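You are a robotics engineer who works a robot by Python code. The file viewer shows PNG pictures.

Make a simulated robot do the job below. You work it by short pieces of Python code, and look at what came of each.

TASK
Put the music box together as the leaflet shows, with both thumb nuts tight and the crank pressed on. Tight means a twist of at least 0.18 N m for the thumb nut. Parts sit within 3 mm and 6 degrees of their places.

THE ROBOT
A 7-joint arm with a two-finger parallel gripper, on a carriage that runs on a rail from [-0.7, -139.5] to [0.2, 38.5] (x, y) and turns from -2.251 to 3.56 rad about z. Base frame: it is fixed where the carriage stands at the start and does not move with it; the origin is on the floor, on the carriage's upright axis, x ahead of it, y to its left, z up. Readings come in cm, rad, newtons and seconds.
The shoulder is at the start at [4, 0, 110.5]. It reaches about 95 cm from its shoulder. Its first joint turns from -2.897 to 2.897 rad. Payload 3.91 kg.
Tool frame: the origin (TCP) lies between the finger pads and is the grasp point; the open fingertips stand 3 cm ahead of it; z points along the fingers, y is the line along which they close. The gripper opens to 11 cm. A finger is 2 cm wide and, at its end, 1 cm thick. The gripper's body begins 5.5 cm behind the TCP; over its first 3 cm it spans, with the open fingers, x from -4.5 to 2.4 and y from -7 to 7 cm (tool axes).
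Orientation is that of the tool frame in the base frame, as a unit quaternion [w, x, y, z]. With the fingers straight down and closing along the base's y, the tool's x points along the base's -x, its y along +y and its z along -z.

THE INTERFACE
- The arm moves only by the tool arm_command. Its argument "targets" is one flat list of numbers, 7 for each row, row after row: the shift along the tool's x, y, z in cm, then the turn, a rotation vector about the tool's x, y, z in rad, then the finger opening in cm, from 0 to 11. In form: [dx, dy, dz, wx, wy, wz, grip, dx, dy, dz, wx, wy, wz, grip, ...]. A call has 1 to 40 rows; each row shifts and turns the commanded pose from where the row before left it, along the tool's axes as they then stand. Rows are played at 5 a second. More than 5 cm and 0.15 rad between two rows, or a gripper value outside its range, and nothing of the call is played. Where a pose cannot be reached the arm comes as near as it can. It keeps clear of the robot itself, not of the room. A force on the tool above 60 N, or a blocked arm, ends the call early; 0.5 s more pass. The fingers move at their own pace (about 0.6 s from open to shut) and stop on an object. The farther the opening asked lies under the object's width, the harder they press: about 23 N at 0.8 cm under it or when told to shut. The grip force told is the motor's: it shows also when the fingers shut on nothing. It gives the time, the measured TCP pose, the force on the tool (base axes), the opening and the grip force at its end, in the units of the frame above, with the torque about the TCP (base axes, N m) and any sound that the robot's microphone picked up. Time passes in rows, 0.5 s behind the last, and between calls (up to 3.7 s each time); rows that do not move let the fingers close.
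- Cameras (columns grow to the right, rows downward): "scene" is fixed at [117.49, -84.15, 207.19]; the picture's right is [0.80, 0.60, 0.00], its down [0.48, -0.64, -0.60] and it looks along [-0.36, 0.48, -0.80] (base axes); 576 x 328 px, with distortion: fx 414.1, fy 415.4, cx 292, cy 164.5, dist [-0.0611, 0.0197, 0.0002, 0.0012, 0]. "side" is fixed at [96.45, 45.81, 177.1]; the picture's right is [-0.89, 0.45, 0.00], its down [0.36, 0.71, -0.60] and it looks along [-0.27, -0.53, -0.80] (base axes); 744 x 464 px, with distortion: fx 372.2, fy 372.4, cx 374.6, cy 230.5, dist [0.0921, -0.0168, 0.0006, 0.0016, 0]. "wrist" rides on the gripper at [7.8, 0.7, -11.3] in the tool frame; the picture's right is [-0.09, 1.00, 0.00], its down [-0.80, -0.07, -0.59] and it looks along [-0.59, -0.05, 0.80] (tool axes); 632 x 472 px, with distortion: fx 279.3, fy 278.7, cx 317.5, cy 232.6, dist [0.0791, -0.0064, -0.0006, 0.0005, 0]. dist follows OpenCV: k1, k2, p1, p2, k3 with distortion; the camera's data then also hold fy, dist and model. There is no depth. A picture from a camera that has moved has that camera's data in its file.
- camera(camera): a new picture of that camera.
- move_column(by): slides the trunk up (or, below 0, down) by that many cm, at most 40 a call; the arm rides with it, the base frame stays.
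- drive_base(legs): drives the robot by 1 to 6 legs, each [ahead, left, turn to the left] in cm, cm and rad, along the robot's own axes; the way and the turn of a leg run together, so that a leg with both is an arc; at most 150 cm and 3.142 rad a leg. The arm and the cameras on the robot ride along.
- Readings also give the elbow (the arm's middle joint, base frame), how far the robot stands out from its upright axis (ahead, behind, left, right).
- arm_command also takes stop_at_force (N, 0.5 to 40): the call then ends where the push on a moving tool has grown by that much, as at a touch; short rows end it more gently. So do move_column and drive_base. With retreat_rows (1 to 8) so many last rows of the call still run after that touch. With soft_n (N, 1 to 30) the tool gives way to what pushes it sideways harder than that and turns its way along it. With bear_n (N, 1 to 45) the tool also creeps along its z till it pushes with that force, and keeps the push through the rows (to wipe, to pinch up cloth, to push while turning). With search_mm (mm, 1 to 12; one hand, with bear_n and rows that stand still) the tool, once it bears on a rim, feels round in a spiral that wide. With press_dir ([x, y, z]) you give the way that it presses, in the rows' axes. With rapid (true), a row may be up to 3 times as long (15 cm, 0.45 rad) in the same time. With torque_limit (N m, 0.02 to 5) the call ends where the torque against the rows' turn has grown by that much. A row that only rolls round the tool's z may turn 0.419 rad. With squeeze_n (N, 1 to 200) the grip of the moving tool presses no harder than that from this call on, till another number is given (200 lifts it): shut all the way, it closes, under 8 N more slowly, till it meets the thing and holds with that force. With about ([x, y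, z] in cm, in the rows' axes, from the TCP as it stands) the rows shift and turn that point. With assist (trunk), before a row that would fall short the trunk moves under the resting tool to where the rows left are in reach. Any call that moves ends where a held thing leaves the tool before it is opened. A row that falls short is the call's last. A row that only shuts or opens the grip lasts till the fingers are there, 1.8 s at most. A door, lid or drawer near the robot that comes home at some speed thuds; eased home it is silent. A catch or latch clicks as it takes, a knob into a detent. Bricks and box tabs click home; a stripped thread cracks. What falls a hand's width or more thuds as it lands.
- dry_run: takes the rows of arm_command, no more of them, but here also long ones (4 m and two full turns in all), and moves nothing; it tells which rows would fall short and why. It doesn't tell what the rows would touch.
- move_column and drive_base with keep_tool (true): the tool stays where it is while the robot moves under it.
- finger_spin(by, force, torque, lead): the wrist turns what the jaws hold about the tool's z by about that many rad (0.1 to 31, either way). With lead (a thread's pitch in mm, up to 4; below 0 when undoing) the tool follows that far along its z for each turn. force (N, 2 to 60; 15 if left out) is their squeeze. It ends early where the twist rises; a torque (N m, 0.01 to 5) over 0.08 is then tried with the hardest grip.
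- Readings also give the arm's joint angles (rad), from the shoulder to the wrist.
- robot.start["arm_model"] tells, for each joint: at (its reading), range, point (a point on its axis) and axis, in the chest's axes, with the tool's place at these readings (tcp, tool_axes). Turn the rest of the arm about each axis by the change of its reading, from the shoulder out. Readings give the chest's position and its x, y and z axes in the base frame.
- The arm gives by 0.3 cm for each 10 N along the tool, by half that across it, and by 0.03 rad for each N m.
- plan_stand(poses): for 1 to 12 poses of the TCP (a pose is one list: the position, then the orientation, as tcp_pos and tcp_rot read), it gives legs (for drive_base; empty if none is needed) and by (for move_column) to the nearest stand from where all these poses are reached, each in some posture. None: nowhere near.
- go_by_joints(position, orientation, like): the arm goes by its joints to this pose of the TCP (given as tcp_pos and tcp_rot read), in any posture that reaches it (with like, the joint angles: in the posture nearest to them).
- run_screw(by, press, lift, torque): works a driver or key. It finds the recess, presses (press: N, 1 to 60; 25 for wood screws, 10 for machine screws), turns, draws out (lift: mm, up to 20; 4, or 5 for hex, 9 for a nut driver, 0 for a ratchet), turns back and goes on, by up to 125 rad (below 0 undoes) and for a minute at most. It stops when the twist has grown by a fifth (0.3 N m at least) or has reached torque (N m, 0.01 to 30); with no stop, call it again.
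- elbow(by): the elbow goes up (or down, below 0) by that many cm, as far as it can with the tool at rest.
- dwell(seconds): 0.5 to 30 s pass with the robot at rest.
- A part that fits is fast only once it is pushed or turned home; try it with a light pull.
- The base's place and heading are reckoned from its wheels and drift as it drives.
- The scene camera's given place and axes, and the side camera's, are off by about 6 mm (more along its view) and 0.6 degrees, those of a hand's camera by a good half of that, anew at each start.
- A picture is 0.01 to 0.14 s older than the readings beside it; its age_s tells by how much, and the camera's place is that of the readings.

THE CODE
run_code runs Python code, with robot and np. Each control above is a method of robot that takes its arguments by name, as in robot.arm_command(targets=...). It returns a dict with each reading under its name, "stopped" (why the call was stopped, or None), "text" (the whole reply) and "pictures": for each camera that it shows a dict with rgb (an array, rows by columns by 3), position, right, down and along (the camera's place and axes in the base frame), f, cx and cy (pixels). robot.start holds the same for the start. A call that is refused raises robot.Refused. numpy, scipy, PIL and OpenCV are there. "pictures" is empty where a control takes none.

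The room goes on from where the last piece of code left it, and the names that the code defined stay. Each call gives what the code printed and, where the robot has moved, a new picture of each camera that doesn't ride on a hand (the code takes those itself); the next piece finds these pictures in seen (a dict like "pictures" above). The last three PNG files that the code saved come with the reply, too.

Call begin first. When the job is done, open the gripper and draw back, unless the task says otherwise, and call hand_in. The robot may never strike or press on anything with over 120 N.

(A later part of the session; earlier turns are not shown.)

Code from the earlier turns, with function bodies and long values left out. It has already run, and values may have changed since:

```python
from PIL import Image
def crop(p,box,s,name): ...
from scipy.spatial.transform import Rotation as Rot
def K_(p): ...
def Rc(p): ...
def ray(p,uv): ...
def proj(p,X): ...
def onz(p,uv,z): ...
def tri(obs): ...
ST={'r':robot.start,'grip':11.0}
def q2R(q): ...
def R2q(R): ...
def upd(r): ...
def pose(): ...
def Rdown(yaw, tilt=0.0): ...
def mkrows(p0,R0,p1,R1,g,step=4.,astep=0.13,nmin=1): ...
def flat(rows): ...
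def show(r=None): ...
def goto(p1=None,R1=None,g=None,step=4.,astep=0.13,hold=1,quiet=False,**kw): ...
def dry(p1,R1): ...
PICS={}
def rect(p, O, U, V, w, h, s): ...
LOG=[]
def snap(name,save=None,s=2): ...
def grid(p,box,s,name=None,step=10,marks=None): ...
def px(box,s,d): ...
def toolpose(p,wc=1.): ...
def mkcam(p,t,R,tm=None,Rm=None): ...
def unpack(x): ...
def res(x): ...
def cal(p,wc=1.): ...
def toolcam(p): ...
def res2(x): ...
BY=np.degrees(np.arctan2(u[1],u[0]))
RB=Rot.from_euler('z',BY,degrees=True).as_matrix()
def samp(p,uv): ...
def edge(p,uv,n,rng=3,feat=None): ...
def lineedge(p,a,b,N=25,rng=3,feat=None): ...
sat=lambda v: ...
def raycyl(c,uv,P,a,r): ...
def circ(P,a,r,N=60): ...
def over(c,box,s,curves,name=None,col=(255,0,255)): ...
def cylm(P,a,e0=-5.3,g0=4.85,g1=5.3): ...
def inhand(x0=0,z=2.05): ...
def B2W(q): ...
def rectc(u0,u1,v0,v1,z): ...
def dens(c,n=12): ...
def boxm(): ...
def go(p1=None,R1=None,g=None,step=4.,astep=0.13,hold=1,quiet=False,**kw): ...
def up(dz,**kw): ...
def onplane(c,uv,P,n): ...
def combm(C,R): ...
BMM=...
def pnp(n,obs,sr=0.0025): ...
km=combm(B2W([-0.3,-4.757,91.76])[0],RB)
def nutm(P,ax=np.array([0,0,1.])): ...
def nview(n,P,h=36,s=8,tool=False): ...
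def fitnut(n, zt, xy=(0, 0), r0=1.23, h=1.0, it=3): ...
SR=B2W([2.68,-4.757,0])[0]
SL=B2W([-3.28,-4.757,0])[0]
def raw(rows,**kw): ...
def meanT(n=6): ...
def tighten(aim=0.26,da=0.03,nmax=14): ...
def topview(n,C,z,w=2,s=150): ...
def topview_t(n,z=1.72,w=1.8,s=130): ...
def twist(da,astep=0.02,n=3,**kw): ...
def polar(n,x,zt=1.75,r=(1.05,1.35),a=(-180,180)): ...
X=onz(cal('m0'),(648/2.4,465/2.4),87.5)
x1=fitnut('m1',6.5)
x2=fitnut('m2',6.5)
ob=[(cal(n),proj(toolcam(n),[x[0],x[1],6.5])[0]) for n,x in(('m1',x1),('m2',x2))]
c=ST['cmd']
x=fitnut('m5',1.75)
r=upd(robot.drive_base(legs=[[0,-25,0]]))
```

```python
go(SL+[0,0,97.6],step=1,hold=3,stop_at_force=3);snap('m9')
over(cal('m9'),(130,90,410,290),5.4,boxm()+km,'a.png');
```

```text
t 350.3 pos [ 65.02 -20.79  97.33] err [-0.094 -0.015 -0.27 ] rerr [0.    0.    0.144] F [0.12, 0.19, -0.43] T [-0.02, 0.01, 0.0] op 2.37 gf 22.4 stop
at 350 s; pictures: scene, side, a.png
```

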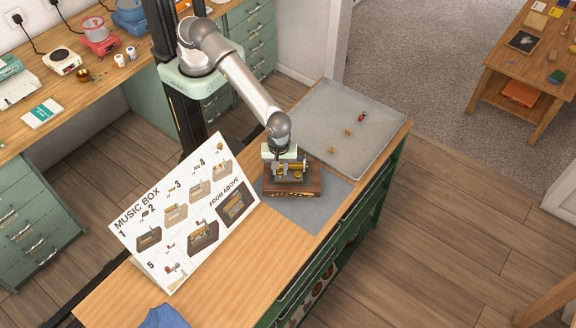

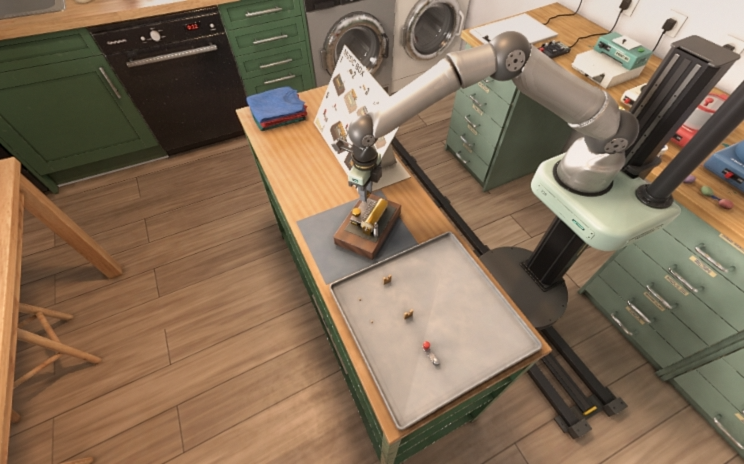

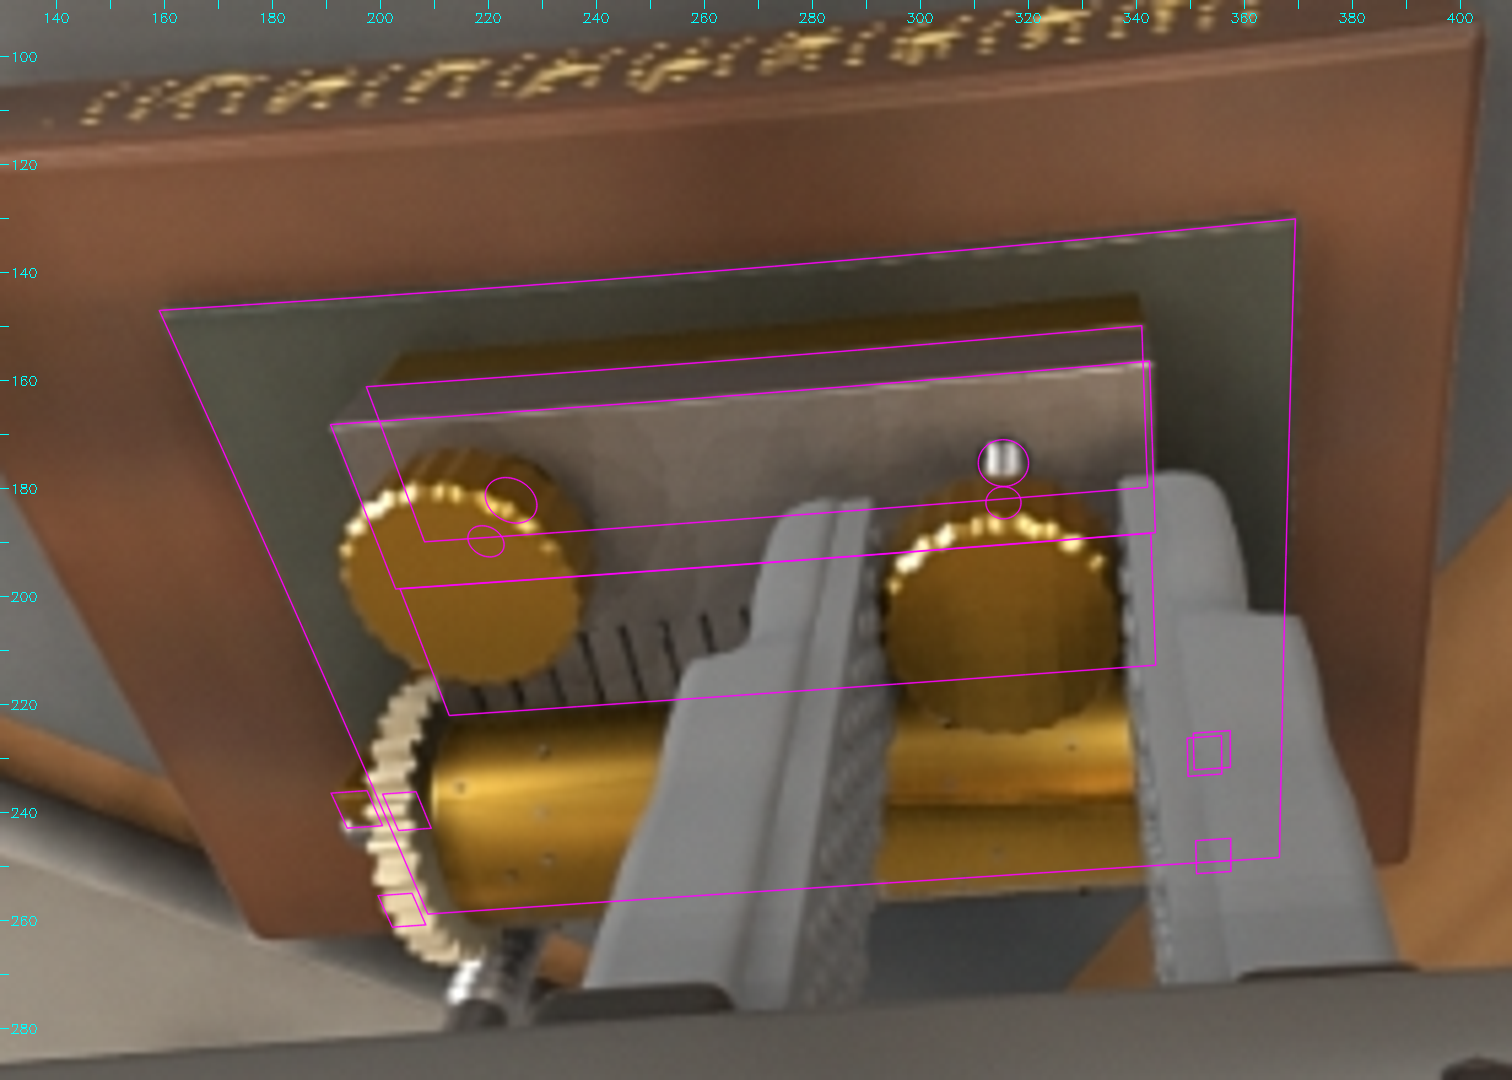

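```python
t2,R2=pnp('m9',px((130,90),5.4,dict(P_RF=(160,311),P_LF=(1296,221),RFo=(331,793))))
St=(B2W([BMM['S_L']])-t2)@R2;print(St)
dlt=ST['cmd'][1]@np.array([St[0,0]-0.0,St[0,1],0]);print(dlt)
T2=ST['cmd'][0]+dlt*0.8
r=go([T2[0],T2[1],97.1],hold=1)
r=go([T2[0],T2[1],95.6],step=0.08,hold=0,stop_at_force=2.5);snap('m10')
over(cal('m10'),(170,130,400,250),6,boxm()[-3:]+km,'a.png');
```

```text
m9 pose-cmd [-0.01  -0.051 -0.168] [0.015 0.003 0.156] rms px 0.04557511272504148
[[-0.033 -0.038  4.632]]
[0.011 0.05  0.   ]
t 351.0 pos [ 65.22 -20.77  96.99] err [ 0.097 -0.035 -0.11 ] rerr [0.    0.    0.144] F [1.3, 0.2, -0.3] T [0.0, 0.01, -0.02] op 2.37 gf 23.1 stop 
t 354.2 pos [ 65.2  -20.76  96.01] err [ 0.077 -0.025  0.   ] rerr [0.    0.    0.144] F [-0.4, 0.0, -0.1] T [-0.02, 0.0, 0.0] op 2.37 gf 22.9 stop stopped in row 14: the force on the tool changed by as much as was asked; the commanded pose now lies on the row's line, as far along as the tool got
at 354 s; pictures: scene, side, a.png
```

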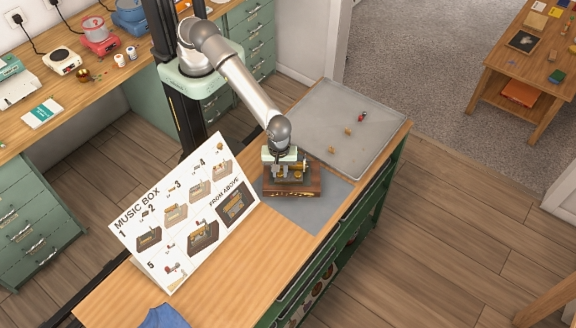

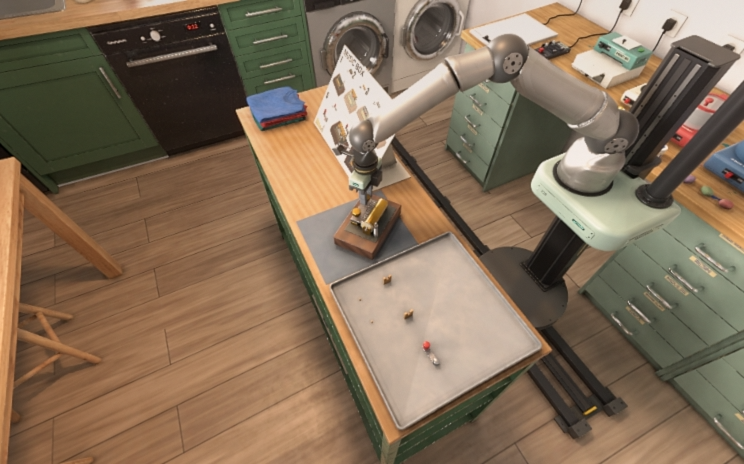

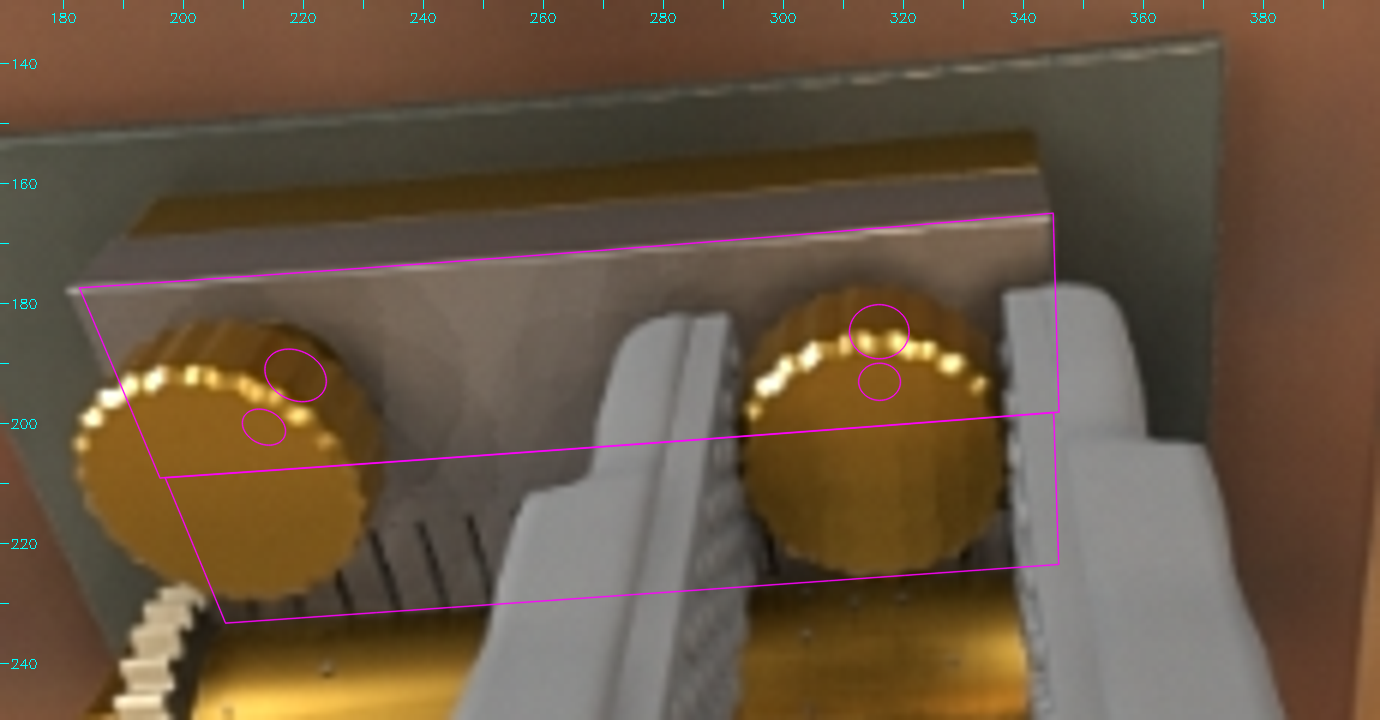

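```python
g=ST['grip'];pL=ST['cmd'][0].copy()
r=raw([[0,0,0,0,0,0,g]]*3+[[0,0,0,0,0,0.2,g]]*22+[[0,0,0,0,0,0,g]]*3,bear_n=3,torque_limit=0.15)
go(g=3.6,hold=3);snap('m11');fitnut('m11',1.75)
p=ST['cmd'][0];go(p,Rdown(127),hold=2);snap('m12');xa=fitnut('m12',1.75)
go(p,Rdown(217),hold=2);snap('m13');xb=fitnut('m13',1.75)
d=Rdown(127)[:,1]*xa[1]+Rdown(217)[:,1]*xb[1];print(d)
go(p+d*0.8,hold=0,quiet=True)
r=upd(robot.finger_spin(by=12.6,force=15,torque=0.25,lead=0.8));ST['cmd']=pose();print(r['text']);ST['grip']=r['opening']
snap('m14');fitnut('m14',1.75);over(cal('m14'),(150,60,490,290),4.5,boxm()+km,'a.png');
```

```text
t 360.1 pos [65.13, -20.8, 95.82] yaw 53.75 z [-0.003 -0.004 -1.   ] F [-0.9, -2.6, 3.0] T [-0.04, 0.0, -0.01] open 2.37 gf 23.1 stop None
    {'mean force': [-0.02, -2.81, 2.91], "joints allow a turn about the tool's z of": [1.571, -5.236]}
t 361.9 pos [ 65.05 -20.86  95.77] err [-0.08 -0.06 -0.05] rerr [-0.153  0.051  0.513] F [-0.14, -0.53, 0.24] T [0.0, -0.02, -0.01] op 3.58 gf 0.1 stop 
m11 nut in tool [-0.088 -0.005  1.233] 0.02907956627568975
t 364.4 pos [ 65.14 -20.73  95.82] err [0.01 0.07 0.  ] rerr [0.    0.    0.536] F [-0.21, 0.0, -0.13] T [-0.02, 0.02, -0.02] op 3.58 gf 0.0 stop 
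m12 nut in tool [-0.292 -0.091  1.23 ] 0.01427445672121963
t 367.5 pos [ 65.21 -20.86  95.79] err [ 0.08 -0.06 -0.03] rerr [ 0.326 -0.253  0.45 ] F [0.03, -0.07, 0.03] T [0.02, -0.01, -0.04] op 3.58 gf 0.1 stop 
m13 nut in tool [-0.177 -0.029  1.229] 0.011838020670901006
[-0.056 -0.078 -0.   ]
time_s: 404.5
tcp_pos: [65.18, -20.83, 95.67]
tcp_rot: [-0.002, 0.955, 0.298, 0.003]
force: [0.1, -0.7, -0.3]
mean force: [-0.21, 0.05, 0.18]
wrist_torque: [0.0, -0.03, -0.01]
opening: 3.83
grip_force: 0.1
joint angles: [0.08, 0.965, -0.517, 1.196, 0.48, 1.098, 1.908]
elbow: [36.94, -3.01, 129.4]
trunk travel left (down, up): [-55.1, 3.9]
robot x, y, heading: [-0.16, 1.84, 0.002]
stands out: [74.6, 20.9, 57.7, 162.4]
chest position: [0.08, 1.83, 110.53]
chest axes: [[1.0, -0.0014, 0.0], [0.0014, 1.0, 0.0], [0.0, 0.0, 1.0]]
fingers rolled: 12.601
strokes: 5
m14 nut in tool [-0.118 -0.037  1.246] 0.04028057722708689
at 405 s; pictures: scene, side, a.png
```

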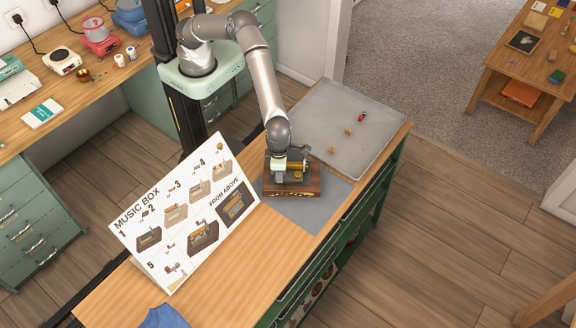

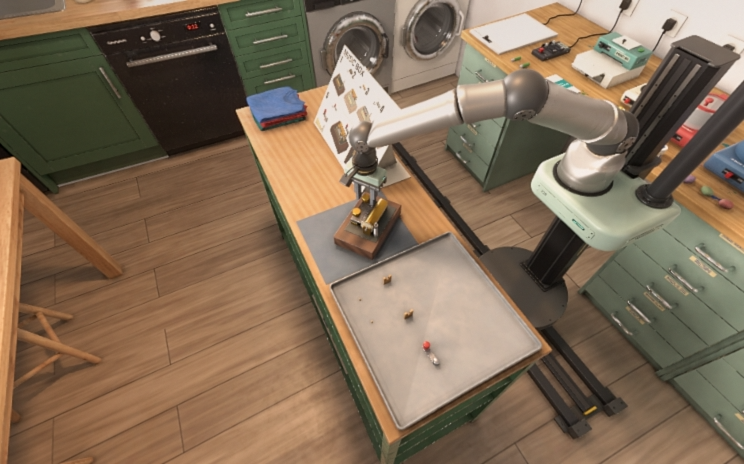

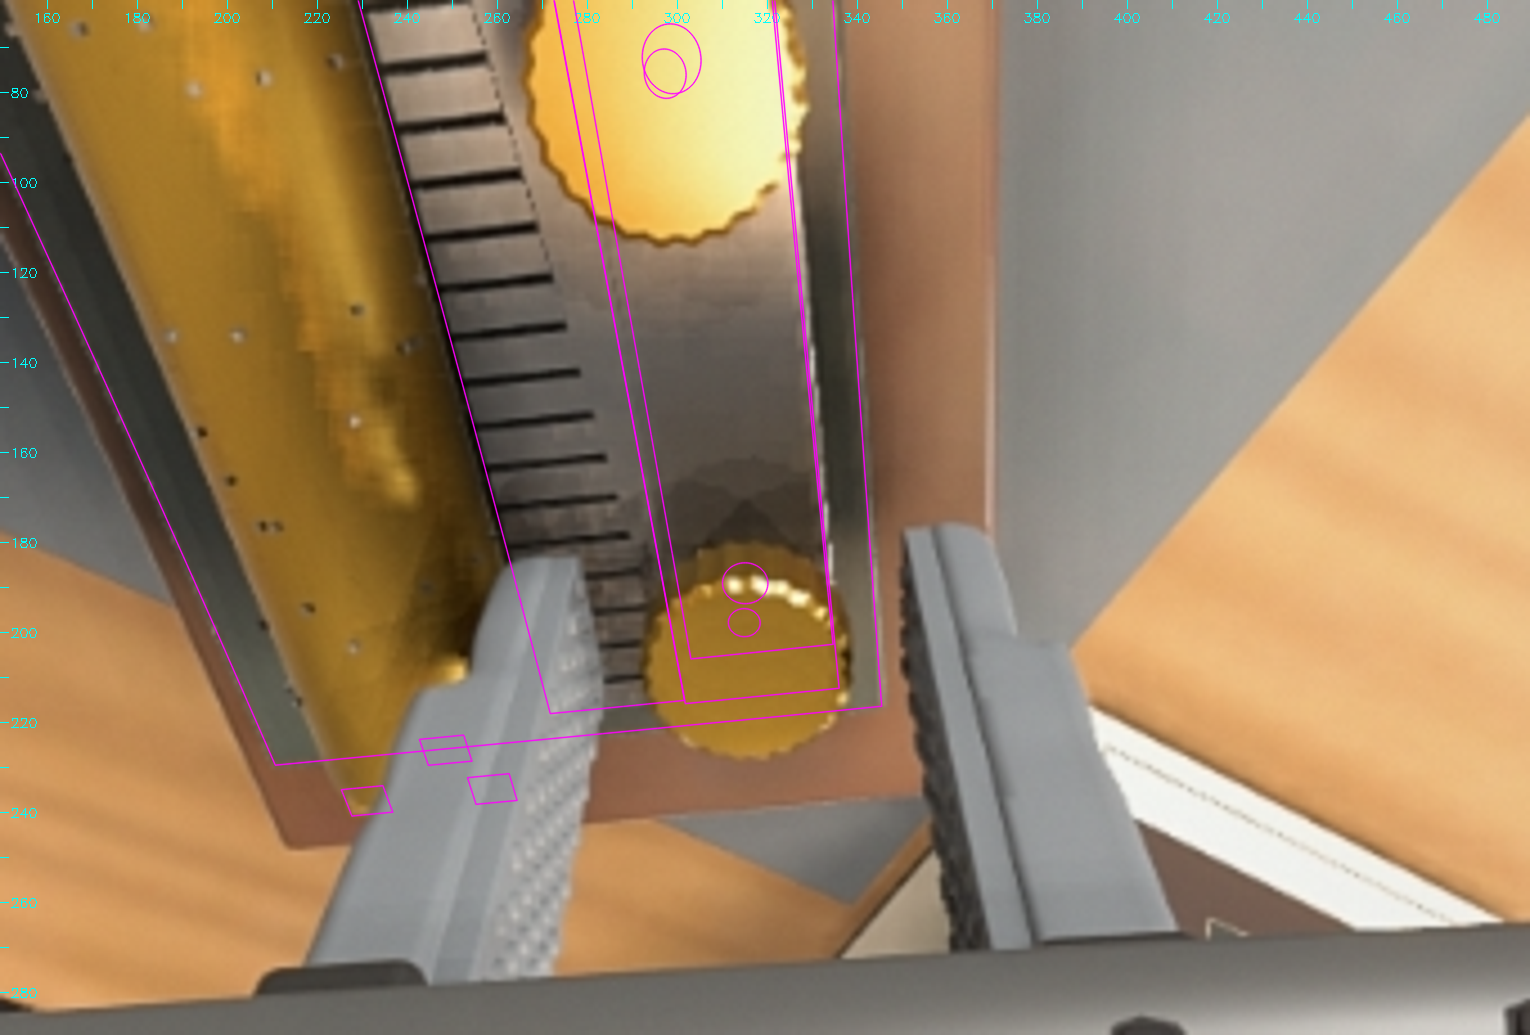

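```python
p=ST['cmd'][0]+np.array([-0.06,0.0,0.03])
def rewind(p,yaws):
    for y in yaws: go(p,Rdown(y),astep=0.14,hold=0,quiet=True)
def turnlog(n,da,stop=0.3,astep=0.07):
    out=[]
    for i in range(n):
        c=ST['cmd'];r=go(c[0]+[0,0,-0.08*da/6.283],c[1]@Rot.from_rotvec([0,0,da]).as_matrix(),astep=astep,hold=0,quiet=True,torque_limit=0.35)
        out.append(r['wrist_torque'][2])
        ex=[(k,r[k]) for k in r if k not in robot.start and k not in('text','pictures') and not k.startswith('joints')]
        if ex or r['stopped']: print(ex);break
        if out[-1]>stop: break
    print('Tz',out,'F',r['force'],'op',r['opening'],'pos',r['tcp_pos']);return out
rewind(p,(127,217,290));snap('m15');x=fitnut('m15',1.75)
go(g=2.8,hold=1,quiet=True);go(g=0,hold=5)
o=turnlog(22,0.2,stop=0.15)
```

```text
m15 nut in tool [-0.165 -0.025  1.253] 0.019116069691206716
t 414.9 pos [ 65.26 -20.8   95.63] err [ 0.14  0.03 -0.07] rerr [-0.084  0.479  0.204] F [0.05, 0.27, -0.09] T [0.05, -0.02, 0.04] op 2.39 gf 22.9 stop 
Tz [0.05, -0.02, 0.04, 0.04, 0.0, 0.03, 0.05, 0.05, -0.02, 0.05, -0.01, -0.01, 0.02, 0.06, 0.03, 0.03, 0.04, 0.01, -0.02, 0.03, 0.05, 0.03] F [-0.9, -0.4, -0.2] op 2.36 pos [65.25, -20.81, 95.58]
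at 434 s; pictures: scene, side
```

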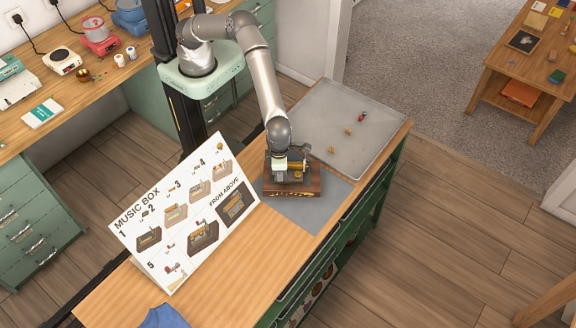

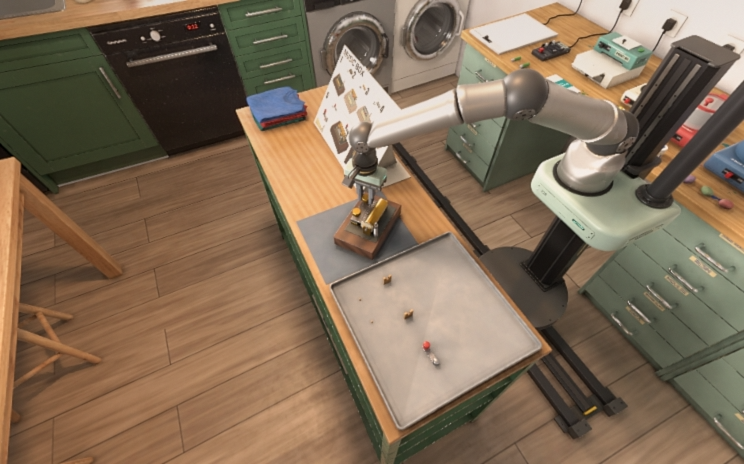

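```python
go(g=3.8,hold=3,quiet=True);p=ST['cmd'][0].copy()
rewind(p,(127,217,280))
go(g=2.8,hold=1,quiet=True);go(g=0,hold=5)
o=turnlog(30,0.1,stop=0.185,astep=0.05)
```

```text
t 445.7 pos [ 65.19 -20.76  95.6 ] err [ 0.07   0.07  -0.044] rerr [-0.028  0.323  0.55 ] F [0.19, -0.14, 0.06] T [-0.03, 0.0, -0.02] op 2.36 gf 23.1 stop 
Tz [0.03, -0.01, 0.0, 0.02, 0.03, 0.0, 0.02, 0.05, 0.06, 0.02, 0.03, 0.01, 0.0, -0.01, 0.03, 0.01, 0.02, 0.05, 0.02, 0.0, 0.02, 0.0, 0.0, 0.04, 0.0, -0.02, 0.05, 0.03, 0.01, 0.05] F [0.9, -2.7, 0.3] op 2.36 pos [65.2, -20.83, 95.56]
at 472 s; pictures: scene, side
```

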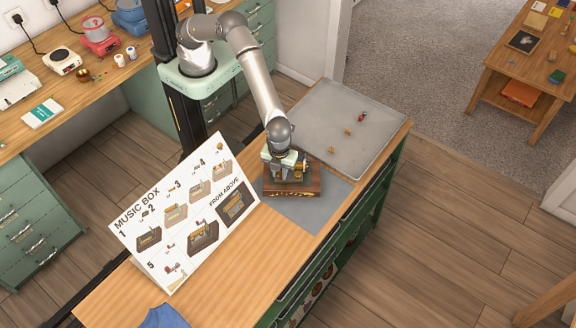

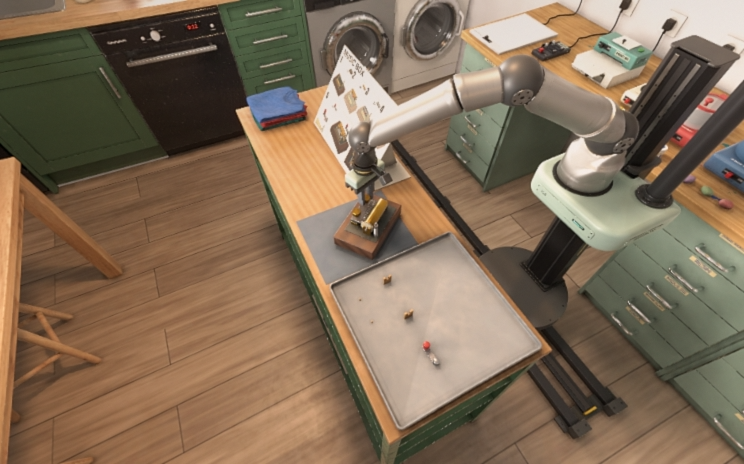

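```python
o=turnlog(13,0.1,stop=0.185,astep=0.05)
snap('m16');fitnut('m16',1.75)
if max(o)<0.1:
    go(g=3.8,hold=3,quiet=True);p=ST['cmd'][0].copy()
    rewind(p,(127,));snap('m17');rewind(p,(217,290))
    go(g=2.8,hold=1,quiet=True);go(g=0,hold=5)
    o=turnlog(42,0.1,stop=0.185,astep=0.05)
    over(cal('m17'),(260,130,480,250),6,nutm(SL+[0,0,93.86])+nutm(SR+[0,0,93.86])+km,'a.png');
```

```text
Tz [-0.01, 0.06, 0.03, 0.05, 0.05, 0.06, 0.09, 0.07, 0.06, 0.12, 0.09, 0.11, 0.08] F [-2.1, -1.8, -2.5] op 2.36 pos [65.08, -20.87, 95.6]
m16 nut in tool [-0.048 -0.029  1.26 ] 0.02655849839239144
at 484 s; pictures: scene, side
```

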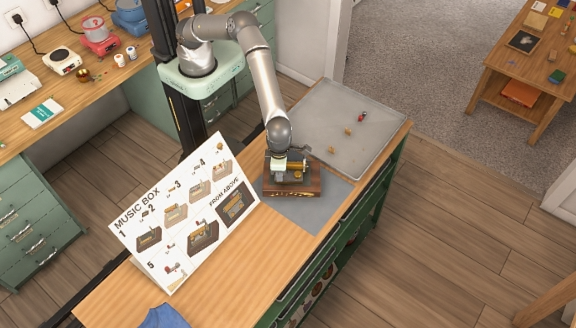

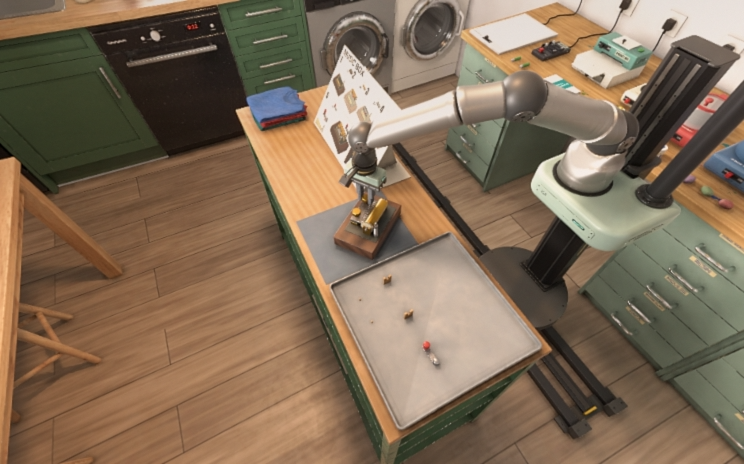

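```python
go(g=3.8,hold=3,quiet=True);p=ST['cmd'][0]+np.array([-0.02,-0.02,0.0])
rewind(p,(127,));snap('m17');rewind(p,(217,270))
go(g=2.8,hold=1,quiet=True);go(g=0,hold=5)
O=[]
for k in range(6):
    o=turnlog(5,0.1,stop=0.34,astep=0.05);O+=o;print(np.mean(o))
    if np.mean(o)>0.245 or len(o)<5: break
over(cal('m17'),(260,130,480,250),6,nutm(SL+[0,0,93.86])+nutm(SR+[0,0,93.86])+km,'a.png');
```

```text
t 495.6 pos [ 65.13 -20.77  95.58] err [ 0.03   0.08  -0.009] rerr [0.    0.324 0.486] F [1.01, -0.25, 0.18] T [0.02, -0.06, -0.02] op 2.37 gf 23.6 stop 
Tz [0.14, 0.15, 0.15, 0.16, 0.17] F [0.0, 0.1, 1.1] op 2.37 pos [65.16, -20.79, 95.58]
0.15400000000000003
Tz [0.21, 0.14, 0.19, 0.19, 0.18] F [3.4, 0.5, -0.4] op 2.37 pos [65.17, -20.81, 95.58]
0.182
Tz [0.16, 0.19, 0.22, 0.18, 0.2] F [2.1, -1.0, 0.3] op 2.38 pos [65.14, -20.83, 95.58]
0.19
Tz [0.27, 0.18, 0.23, 0.15, 0.13] F [-0.2, -0.3, 1.5] op 2.41 pos [65.11, -20.84, 95.57]
0.192
Tz [0.22, 0.2, 0.28, 0.23, 0.29] F [-0.5, -0.9, -0.4] op 2.37 pos [65.1, -20.82, 95.57]
0.244
Tz [0.11, 0.26, 0.26, 0.28, 0.29] F [-0.2, 0.2, 0.0] op 2.41 pos [65.12, -20.83, 95.59]
0.24
at 521 s; pictures: scene, side, a.png
```

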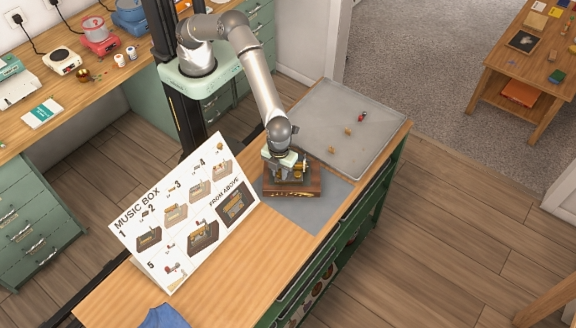

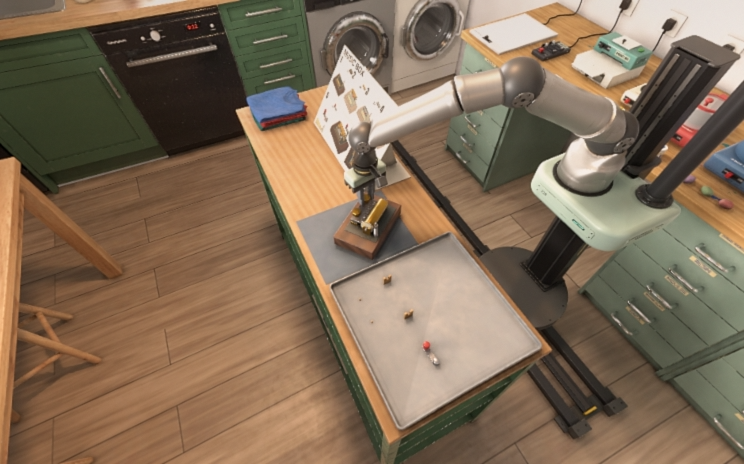

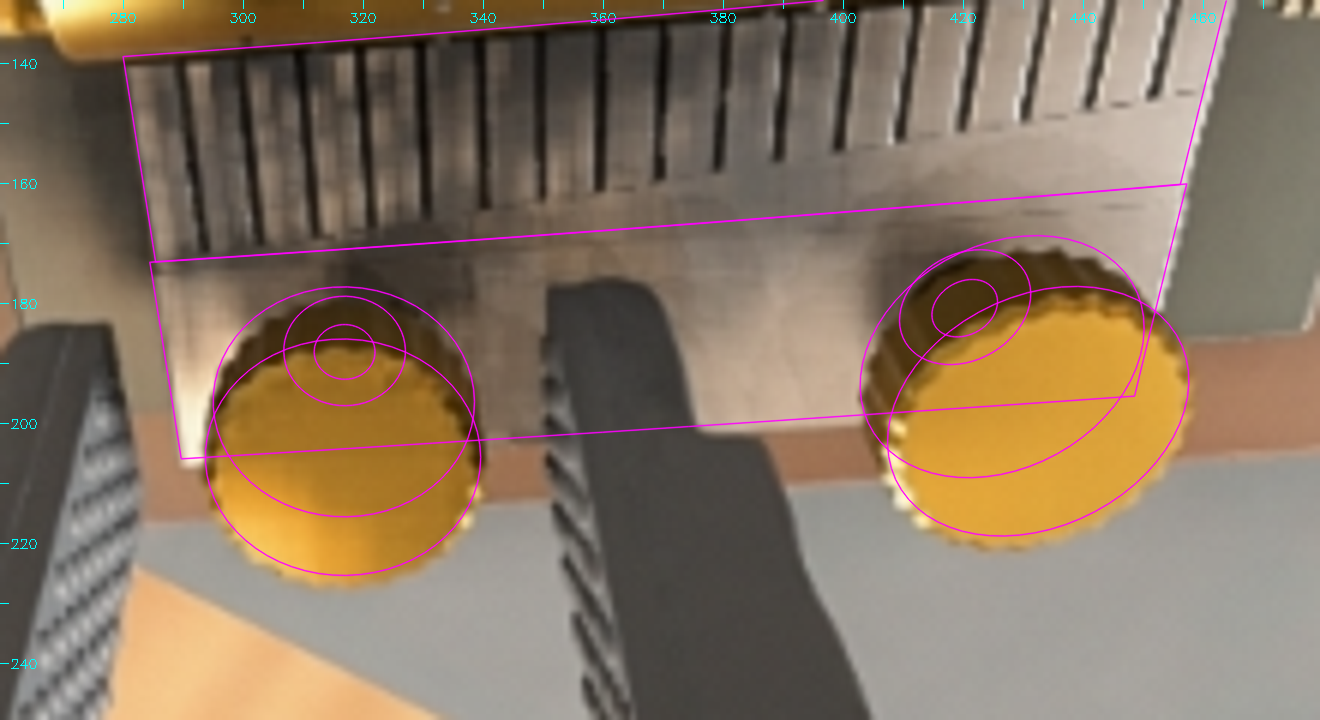

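```python
go(g=3.9,hold=3,quiet=True)
up(3.5,step=1,stop_at_force=5,quiet=True)
go(SR+[0,0,99],Rdown(127),hold=1,quiet=True)
go(SR+[0,0,95.7],step=1,hold=2,stop_at_force=4);snap('r0');xa=fitnut('r0',1.75)
p=ST['cmd'][0].copy();go(p,Rdown(217),hold=2);snap('r1');xb=fitnut('r1',1.75)
d=Rdown(127)[:,1]*xa[1]+Rdown(217)[:,1]*xb[1];print(d)
go(p+d*0.8,hold=1,quiet=True)
go(g=2.8,hold=1,quiet=True);go(g=0,hold=5)
for k in range(4):
    o=turnlog(4,0.1,stop=0.34,astep=0.05);print(np.mean(o),np.median(o))
    if np.median(o)>0.255 or len(o)<4: break
snap('r2');over(cal('r2'),(150,40,490,290),4.5,boxm()+km,'a.png');
```

```text
t 527.6 pos [ 69.91 -17.17  95.82] err [0.003 0.062 0.12 ] rerr [ 0.102  0.205 -0.079] F [-0.1, -0.31, -0.11] T [0.01, 0.03, -0.03] op 3.92 gf 0.0 stop 
r0 nut in tool [-0.157 -0.101  1.216] 0.012113413529056816
t 530.7 pos [ 69.91 -17.21  95.84] err [0.003 0.022 0.14 ] rerr [-0.036  0.109  0.558] F [-0.2, 0.18, -0.06] T [0.02, 0.05, -0.01] op 3.92 gf 0.1 stop 
r1 nut in tool [ 0.069 -0.061  1.218] 0.023337297450258365
[-0.044 -0.11  -0.   ]
t 533.6 pos [ 69.93 -17.27  95.88] err [0.058 0.05  0.18 ] rerr [-0.036  0.109  0.196] F [0.89, -1.06, 0.13] T [0.0, -0.03, -0.03] op 2.37 gf 22.9 stop 
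Tz [0.26, 0.21, 0.24, 0.2] F [0.5, 0.3, 0.3] op 2.37 pos [69.92, -17.26, 95.88]
0.22749999999999998 0.22499999999999998
Tz [0.23, 0.23, 0.27, 0.24] F [-0.3, 0.0, -0.2] op 2.37 pos [69.92, -17.24, 95.88]
0.2425 0.235
Tz [0.31, 0.29, 0.38] F [-0.7, -0.6, -0.5] op 2.37 pos [69.92, -17.23, 95.88]
0.32666666666666666 0.31
at 543 s; pictures: scene, side, a.png
```

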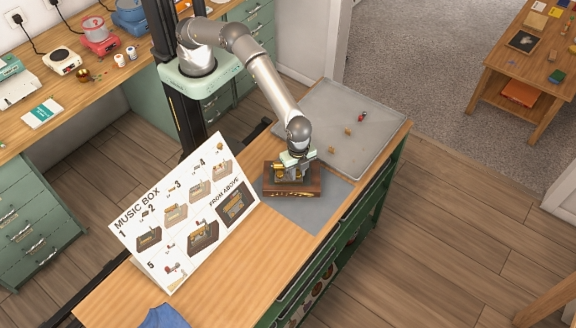

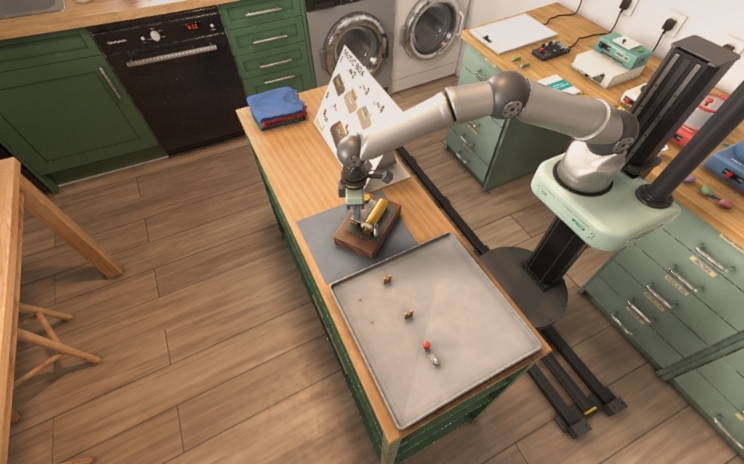

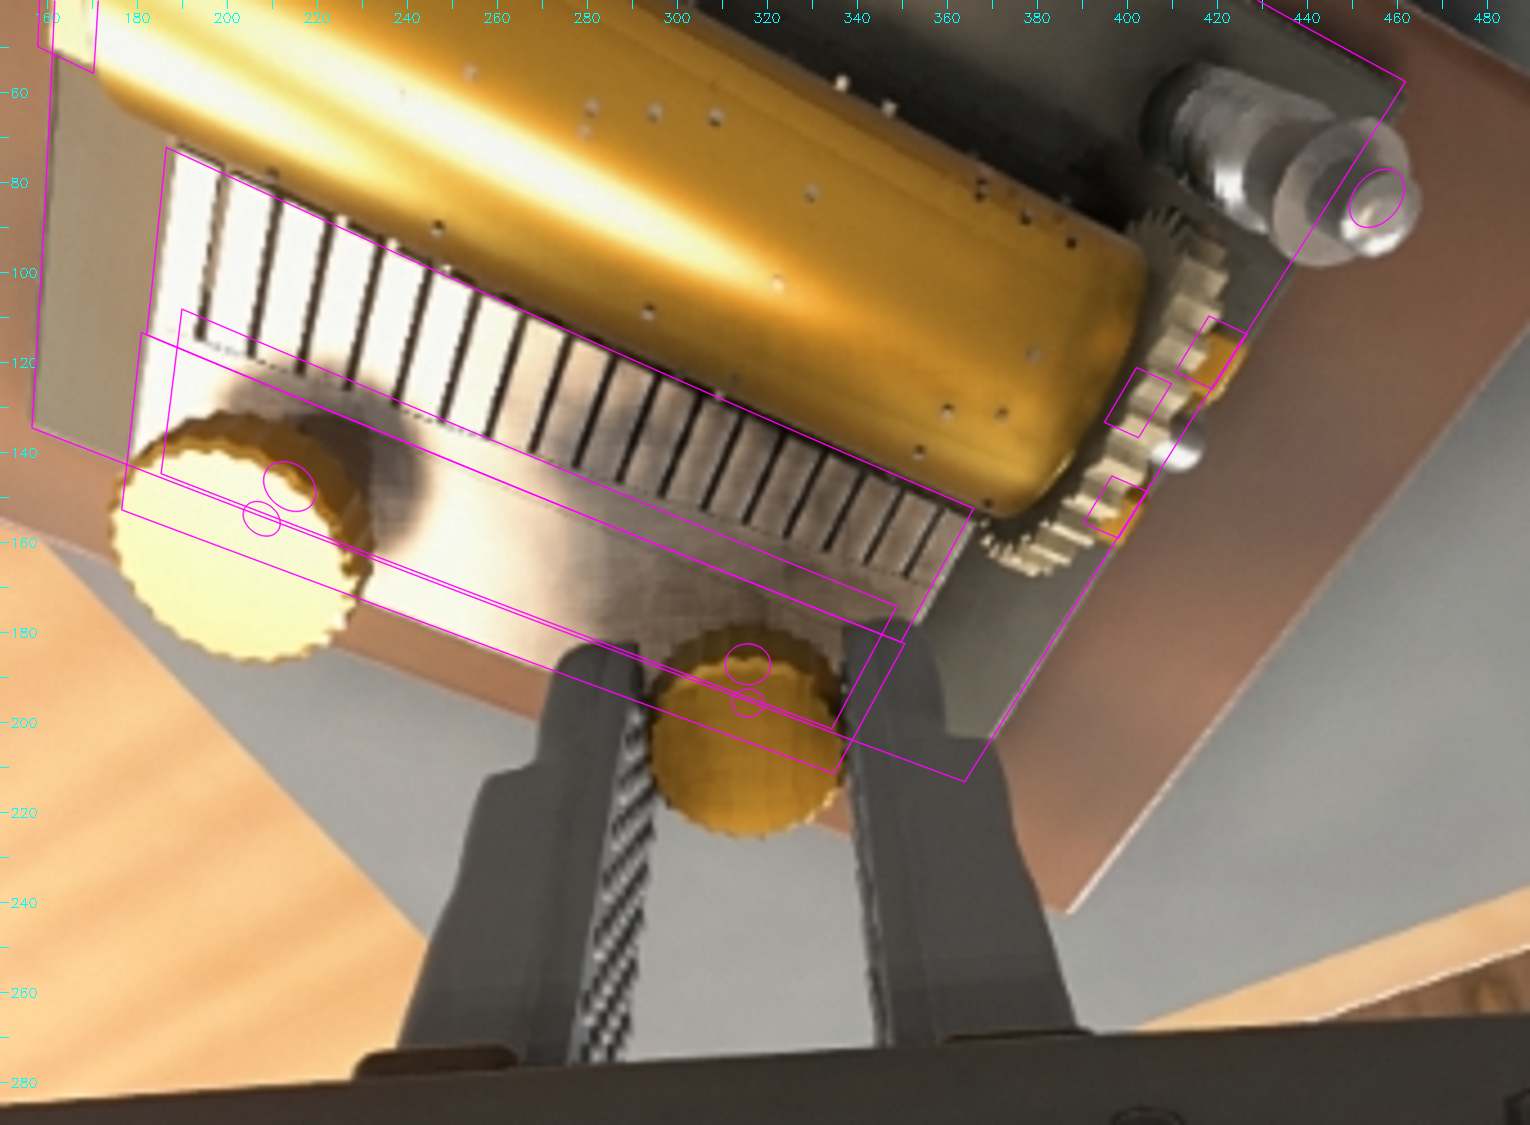

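```python
go(g=3.9,hold=3,quiet=True)
up(5,step=1,stop_at_force=5,quiet=True)
Wp=B2W([5.052,2.627,0])[0]
go(Wp+[0,0,101],Rdown(BY+180),g=5,quiet=True)
go(Wp+[0,0,99],hold=2,step=1);snap('w0')
go(Wp+[0,0,99],Rdown(BY+90),hold=2);snap('w1')
go(Wp+[0,0,99]-RB[:,1]*7,hold=2);snap('w2')
ims=[]
for n in('w0','w1','w2'):
    c=cal(n);u,v=proj(c,Wp+[0,0,94.6])[0].astype(int);b=(int(u-25),int(v-28),int(u+25),int(v+28));print(b);ims.append(np.vstack([grid(c,b,10),over(c,b,10,[circ(Wp+[0,0,95.25],[0,0,1],.2),circ(Wp+[0,0,94.3],[0,0,1],.6)])]))
Image.fromarray(np.hstack(ims)).save('a.png')
go([66,5,102],Rdown(180),quiet=True)
go([68,25,96],Rdown(180),g=7,hold=2);snap('q0')
go([69.5,25,96],Rdown(270),hold=2);snap('q1')
Image.fromarray(np.hstack([grid(PICS['q0'],(240,110,400,230),5),grid(PICS['q1'],(260,100,380,220),5)])).save('b.png')
```

```text
t 550.2 pos [67.41 -9.77 98.98] err [-0.016  0.114 -0.02 ] rerr [0.037 0.254 0.147] F [-0.09, 0.11, -0.4] T [-0.02, 0.03, -0.01] op 4.96 gf 0.0 stop 
t 553.4 pos [67.45 -9.8  99.03] err [0.024 0.084 0.03 ] rerr [0.206 0.153 0.298] F [-0.13, -0.1, 0.03] T [0.03, -0.02, -0.01] op 4.96 gf 0.0 stop 
t 554.5 pos [ 71.65 -15.41  99.08] err [0.063 0.103 0.08 ] rerr [0.257 0.255 0.401] F [0.2, -0.54, 0.18] T [-0.02, 0.01, -0.02] op 4.96 gf 0.0 stop 
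(289, 155, 339, 211)
(290, 157, 340, 213)
(275, 14, 325, 70)
t 558.3 pos [67.82 25.11 96.06] err [-0.18  0.11  0.06] rerr [0.    0.115 0.229] F [-0.1, 0.68, 0.35] T [0.03, -0.02, 0.01] op 6.96 gf 0.0 stop 
t 561.5 pos [69.4  25.07 96.2 ] err [-0.1   0.07  0.2 ] rerr [0.162 0.324 0.405] F [-0.25, -0.2, -0.03] T [0.04, 0.02, 0.03] op 6.96 gf 0.1 stop
at 562 s; pictures: scene, side, a.png, b.png
```

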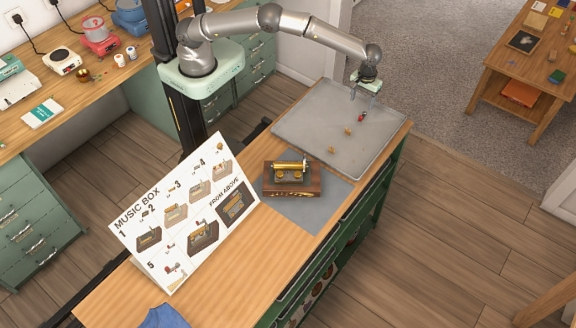

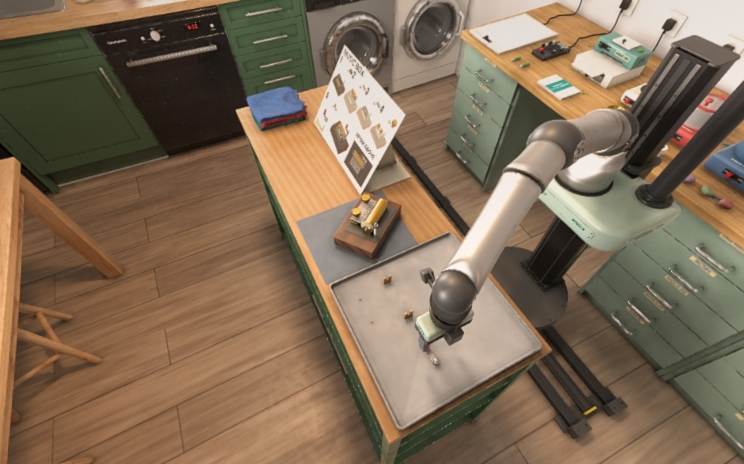

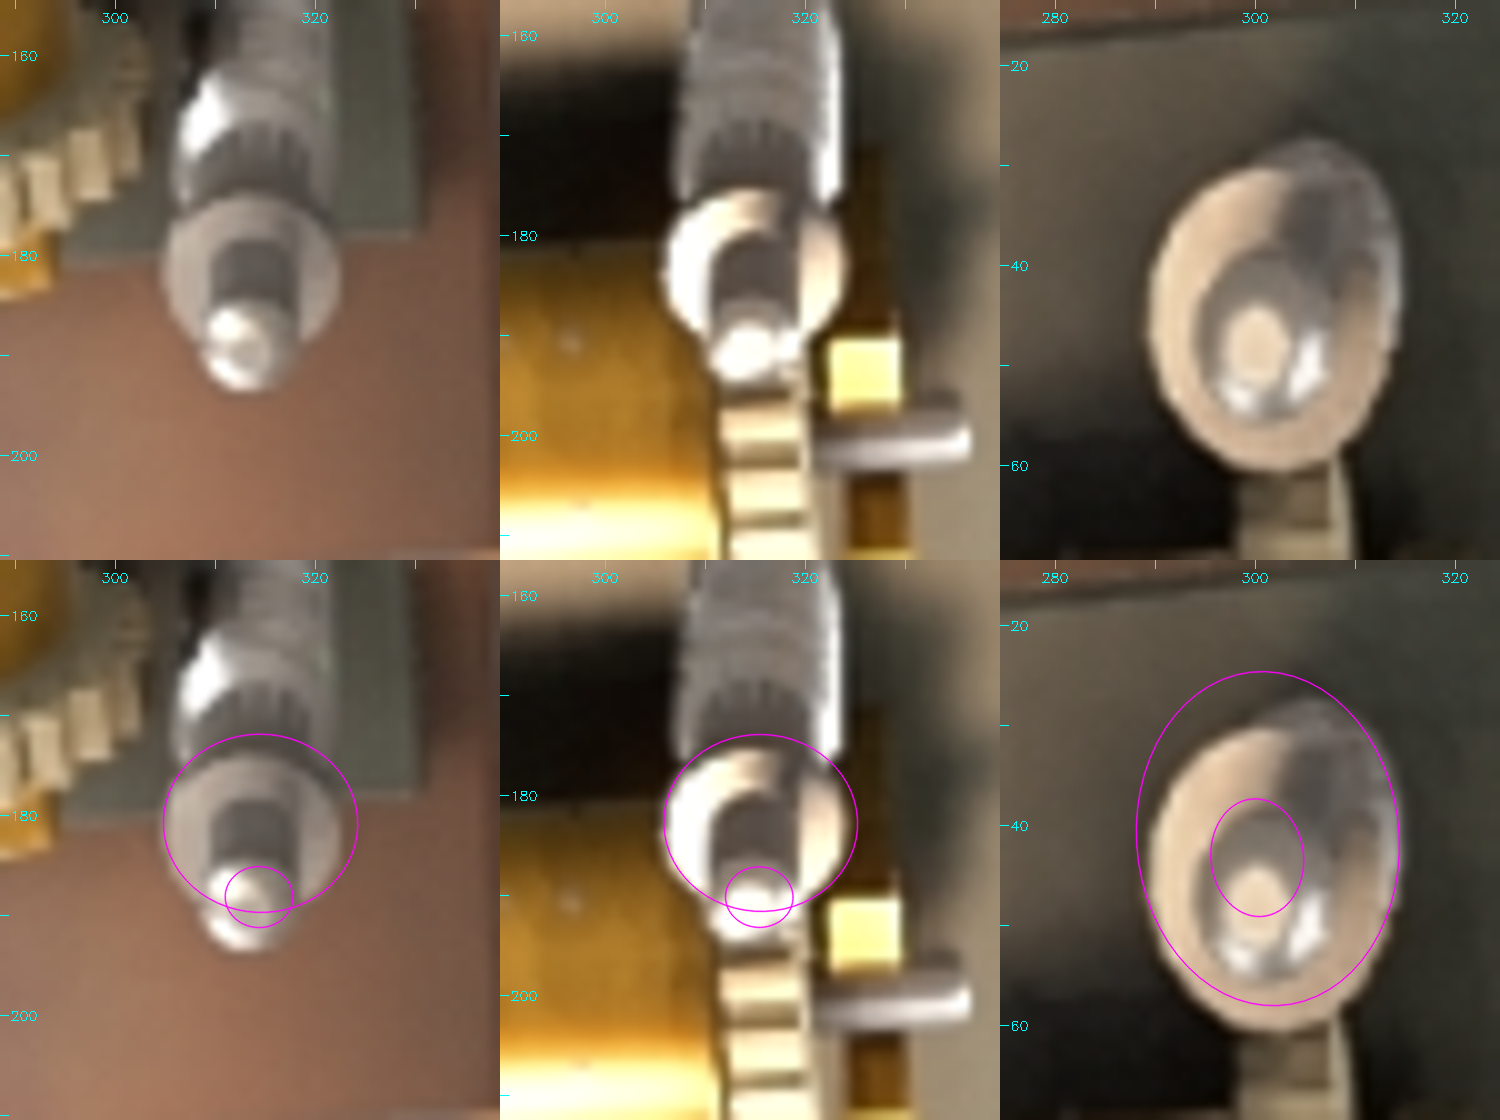

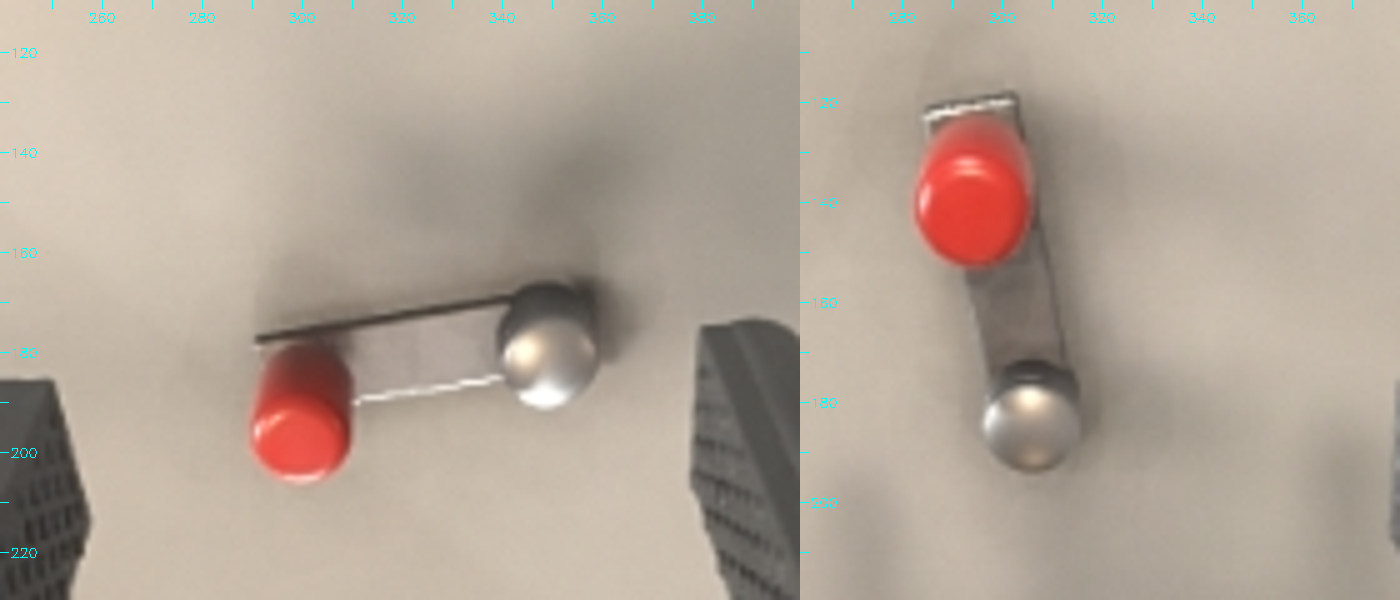

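```python
go([69.5,26,96],Rdown(180),quiet=True)
go([70.3,27.3,93],Rdown(92),g=4.5,hold=2);snap('q2')
H,e=tri([(cal('q0'),(349.1,181.9)),(cal('q1'),(306.1,184.3))]);print(H,e)
Kn,e=tri([(cal('q0'),(299.5,197.1)),(cal('q1'),(293.9,142.1))]);print(Kn,e, np.degrees(np.arctan2(*(H-Kn)[1::-1])),np.linalg.norm((H-Kn)[:2]))
for n,uvs in (('q0',[(290.6,179),(310.5,189.7),(339.5,185)]),('q1',[(284.5,123),(302.7,119.3),(312.5,172)])): print([onz(cal(n),uv,85.8)[:2] for uv in uvs])
def crankm(Hc,d,upv=np.array([0,0,1.]),hh=1.3):
    # Hc: centre of the hub's underside, d: unit vector from hub to knob
    s=np.cross(upv,d);Kc=Hc+d*4.0
    arm=dens(np.array([Hc+s*.68,Hc+d*4.8+s*.68,Hc+d*4.8-s*.68,Hc-s*.68])+upv*.3)
    return [circ(Hc,upv,.77),circ(Hc+upv*hh,upv,.77),circ(Kc+upv*2.3,upv,.72),arm]
d=(Kn-H);d[2]=0;d/=np.linalg.norm(d);Hc=np.array([H[0],H[1],85.5])
b=(275,140,355,260);Image.fromarray(np.hstack([grid(PICS['q2'],b,8),over(cal('q2'),b,8,crankm(Hc,d))])).save('a.png')
Image.fromarray(np.hstack([over(cal('q0'),(280,150,370,230),9,crankm(Hc,d)),over(cal('q1'),(270,115,330,195),9,crankm(Hc,d))])).save('b.png')
```

```text
t 567.3 pos [70.18 27.4  93.1 ] err [-0.12  0.1   0.1 ] rerr [ 0.074  0.406 -0.055] F [-0.23, -0.24, -0.22] T [-0.01, -0.04, -0.01] op 4.47 gf 0.1 stop 
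[70.389 27.507 86.642] [0.005 0.005]
[70.721 23.585 87.973] [0.053 0.053] 94.8308216776237 3.9361520859646575
[array([70.129, 22.765]), array([71.247, 24.301]), array([71.02 , 26.765])]
[array([71.491, 22.927]), array([70.14 , 22.783]), array([69.823, 26.88 ])]
at 567 s; pictures: scene, side, a.png, b.png
```

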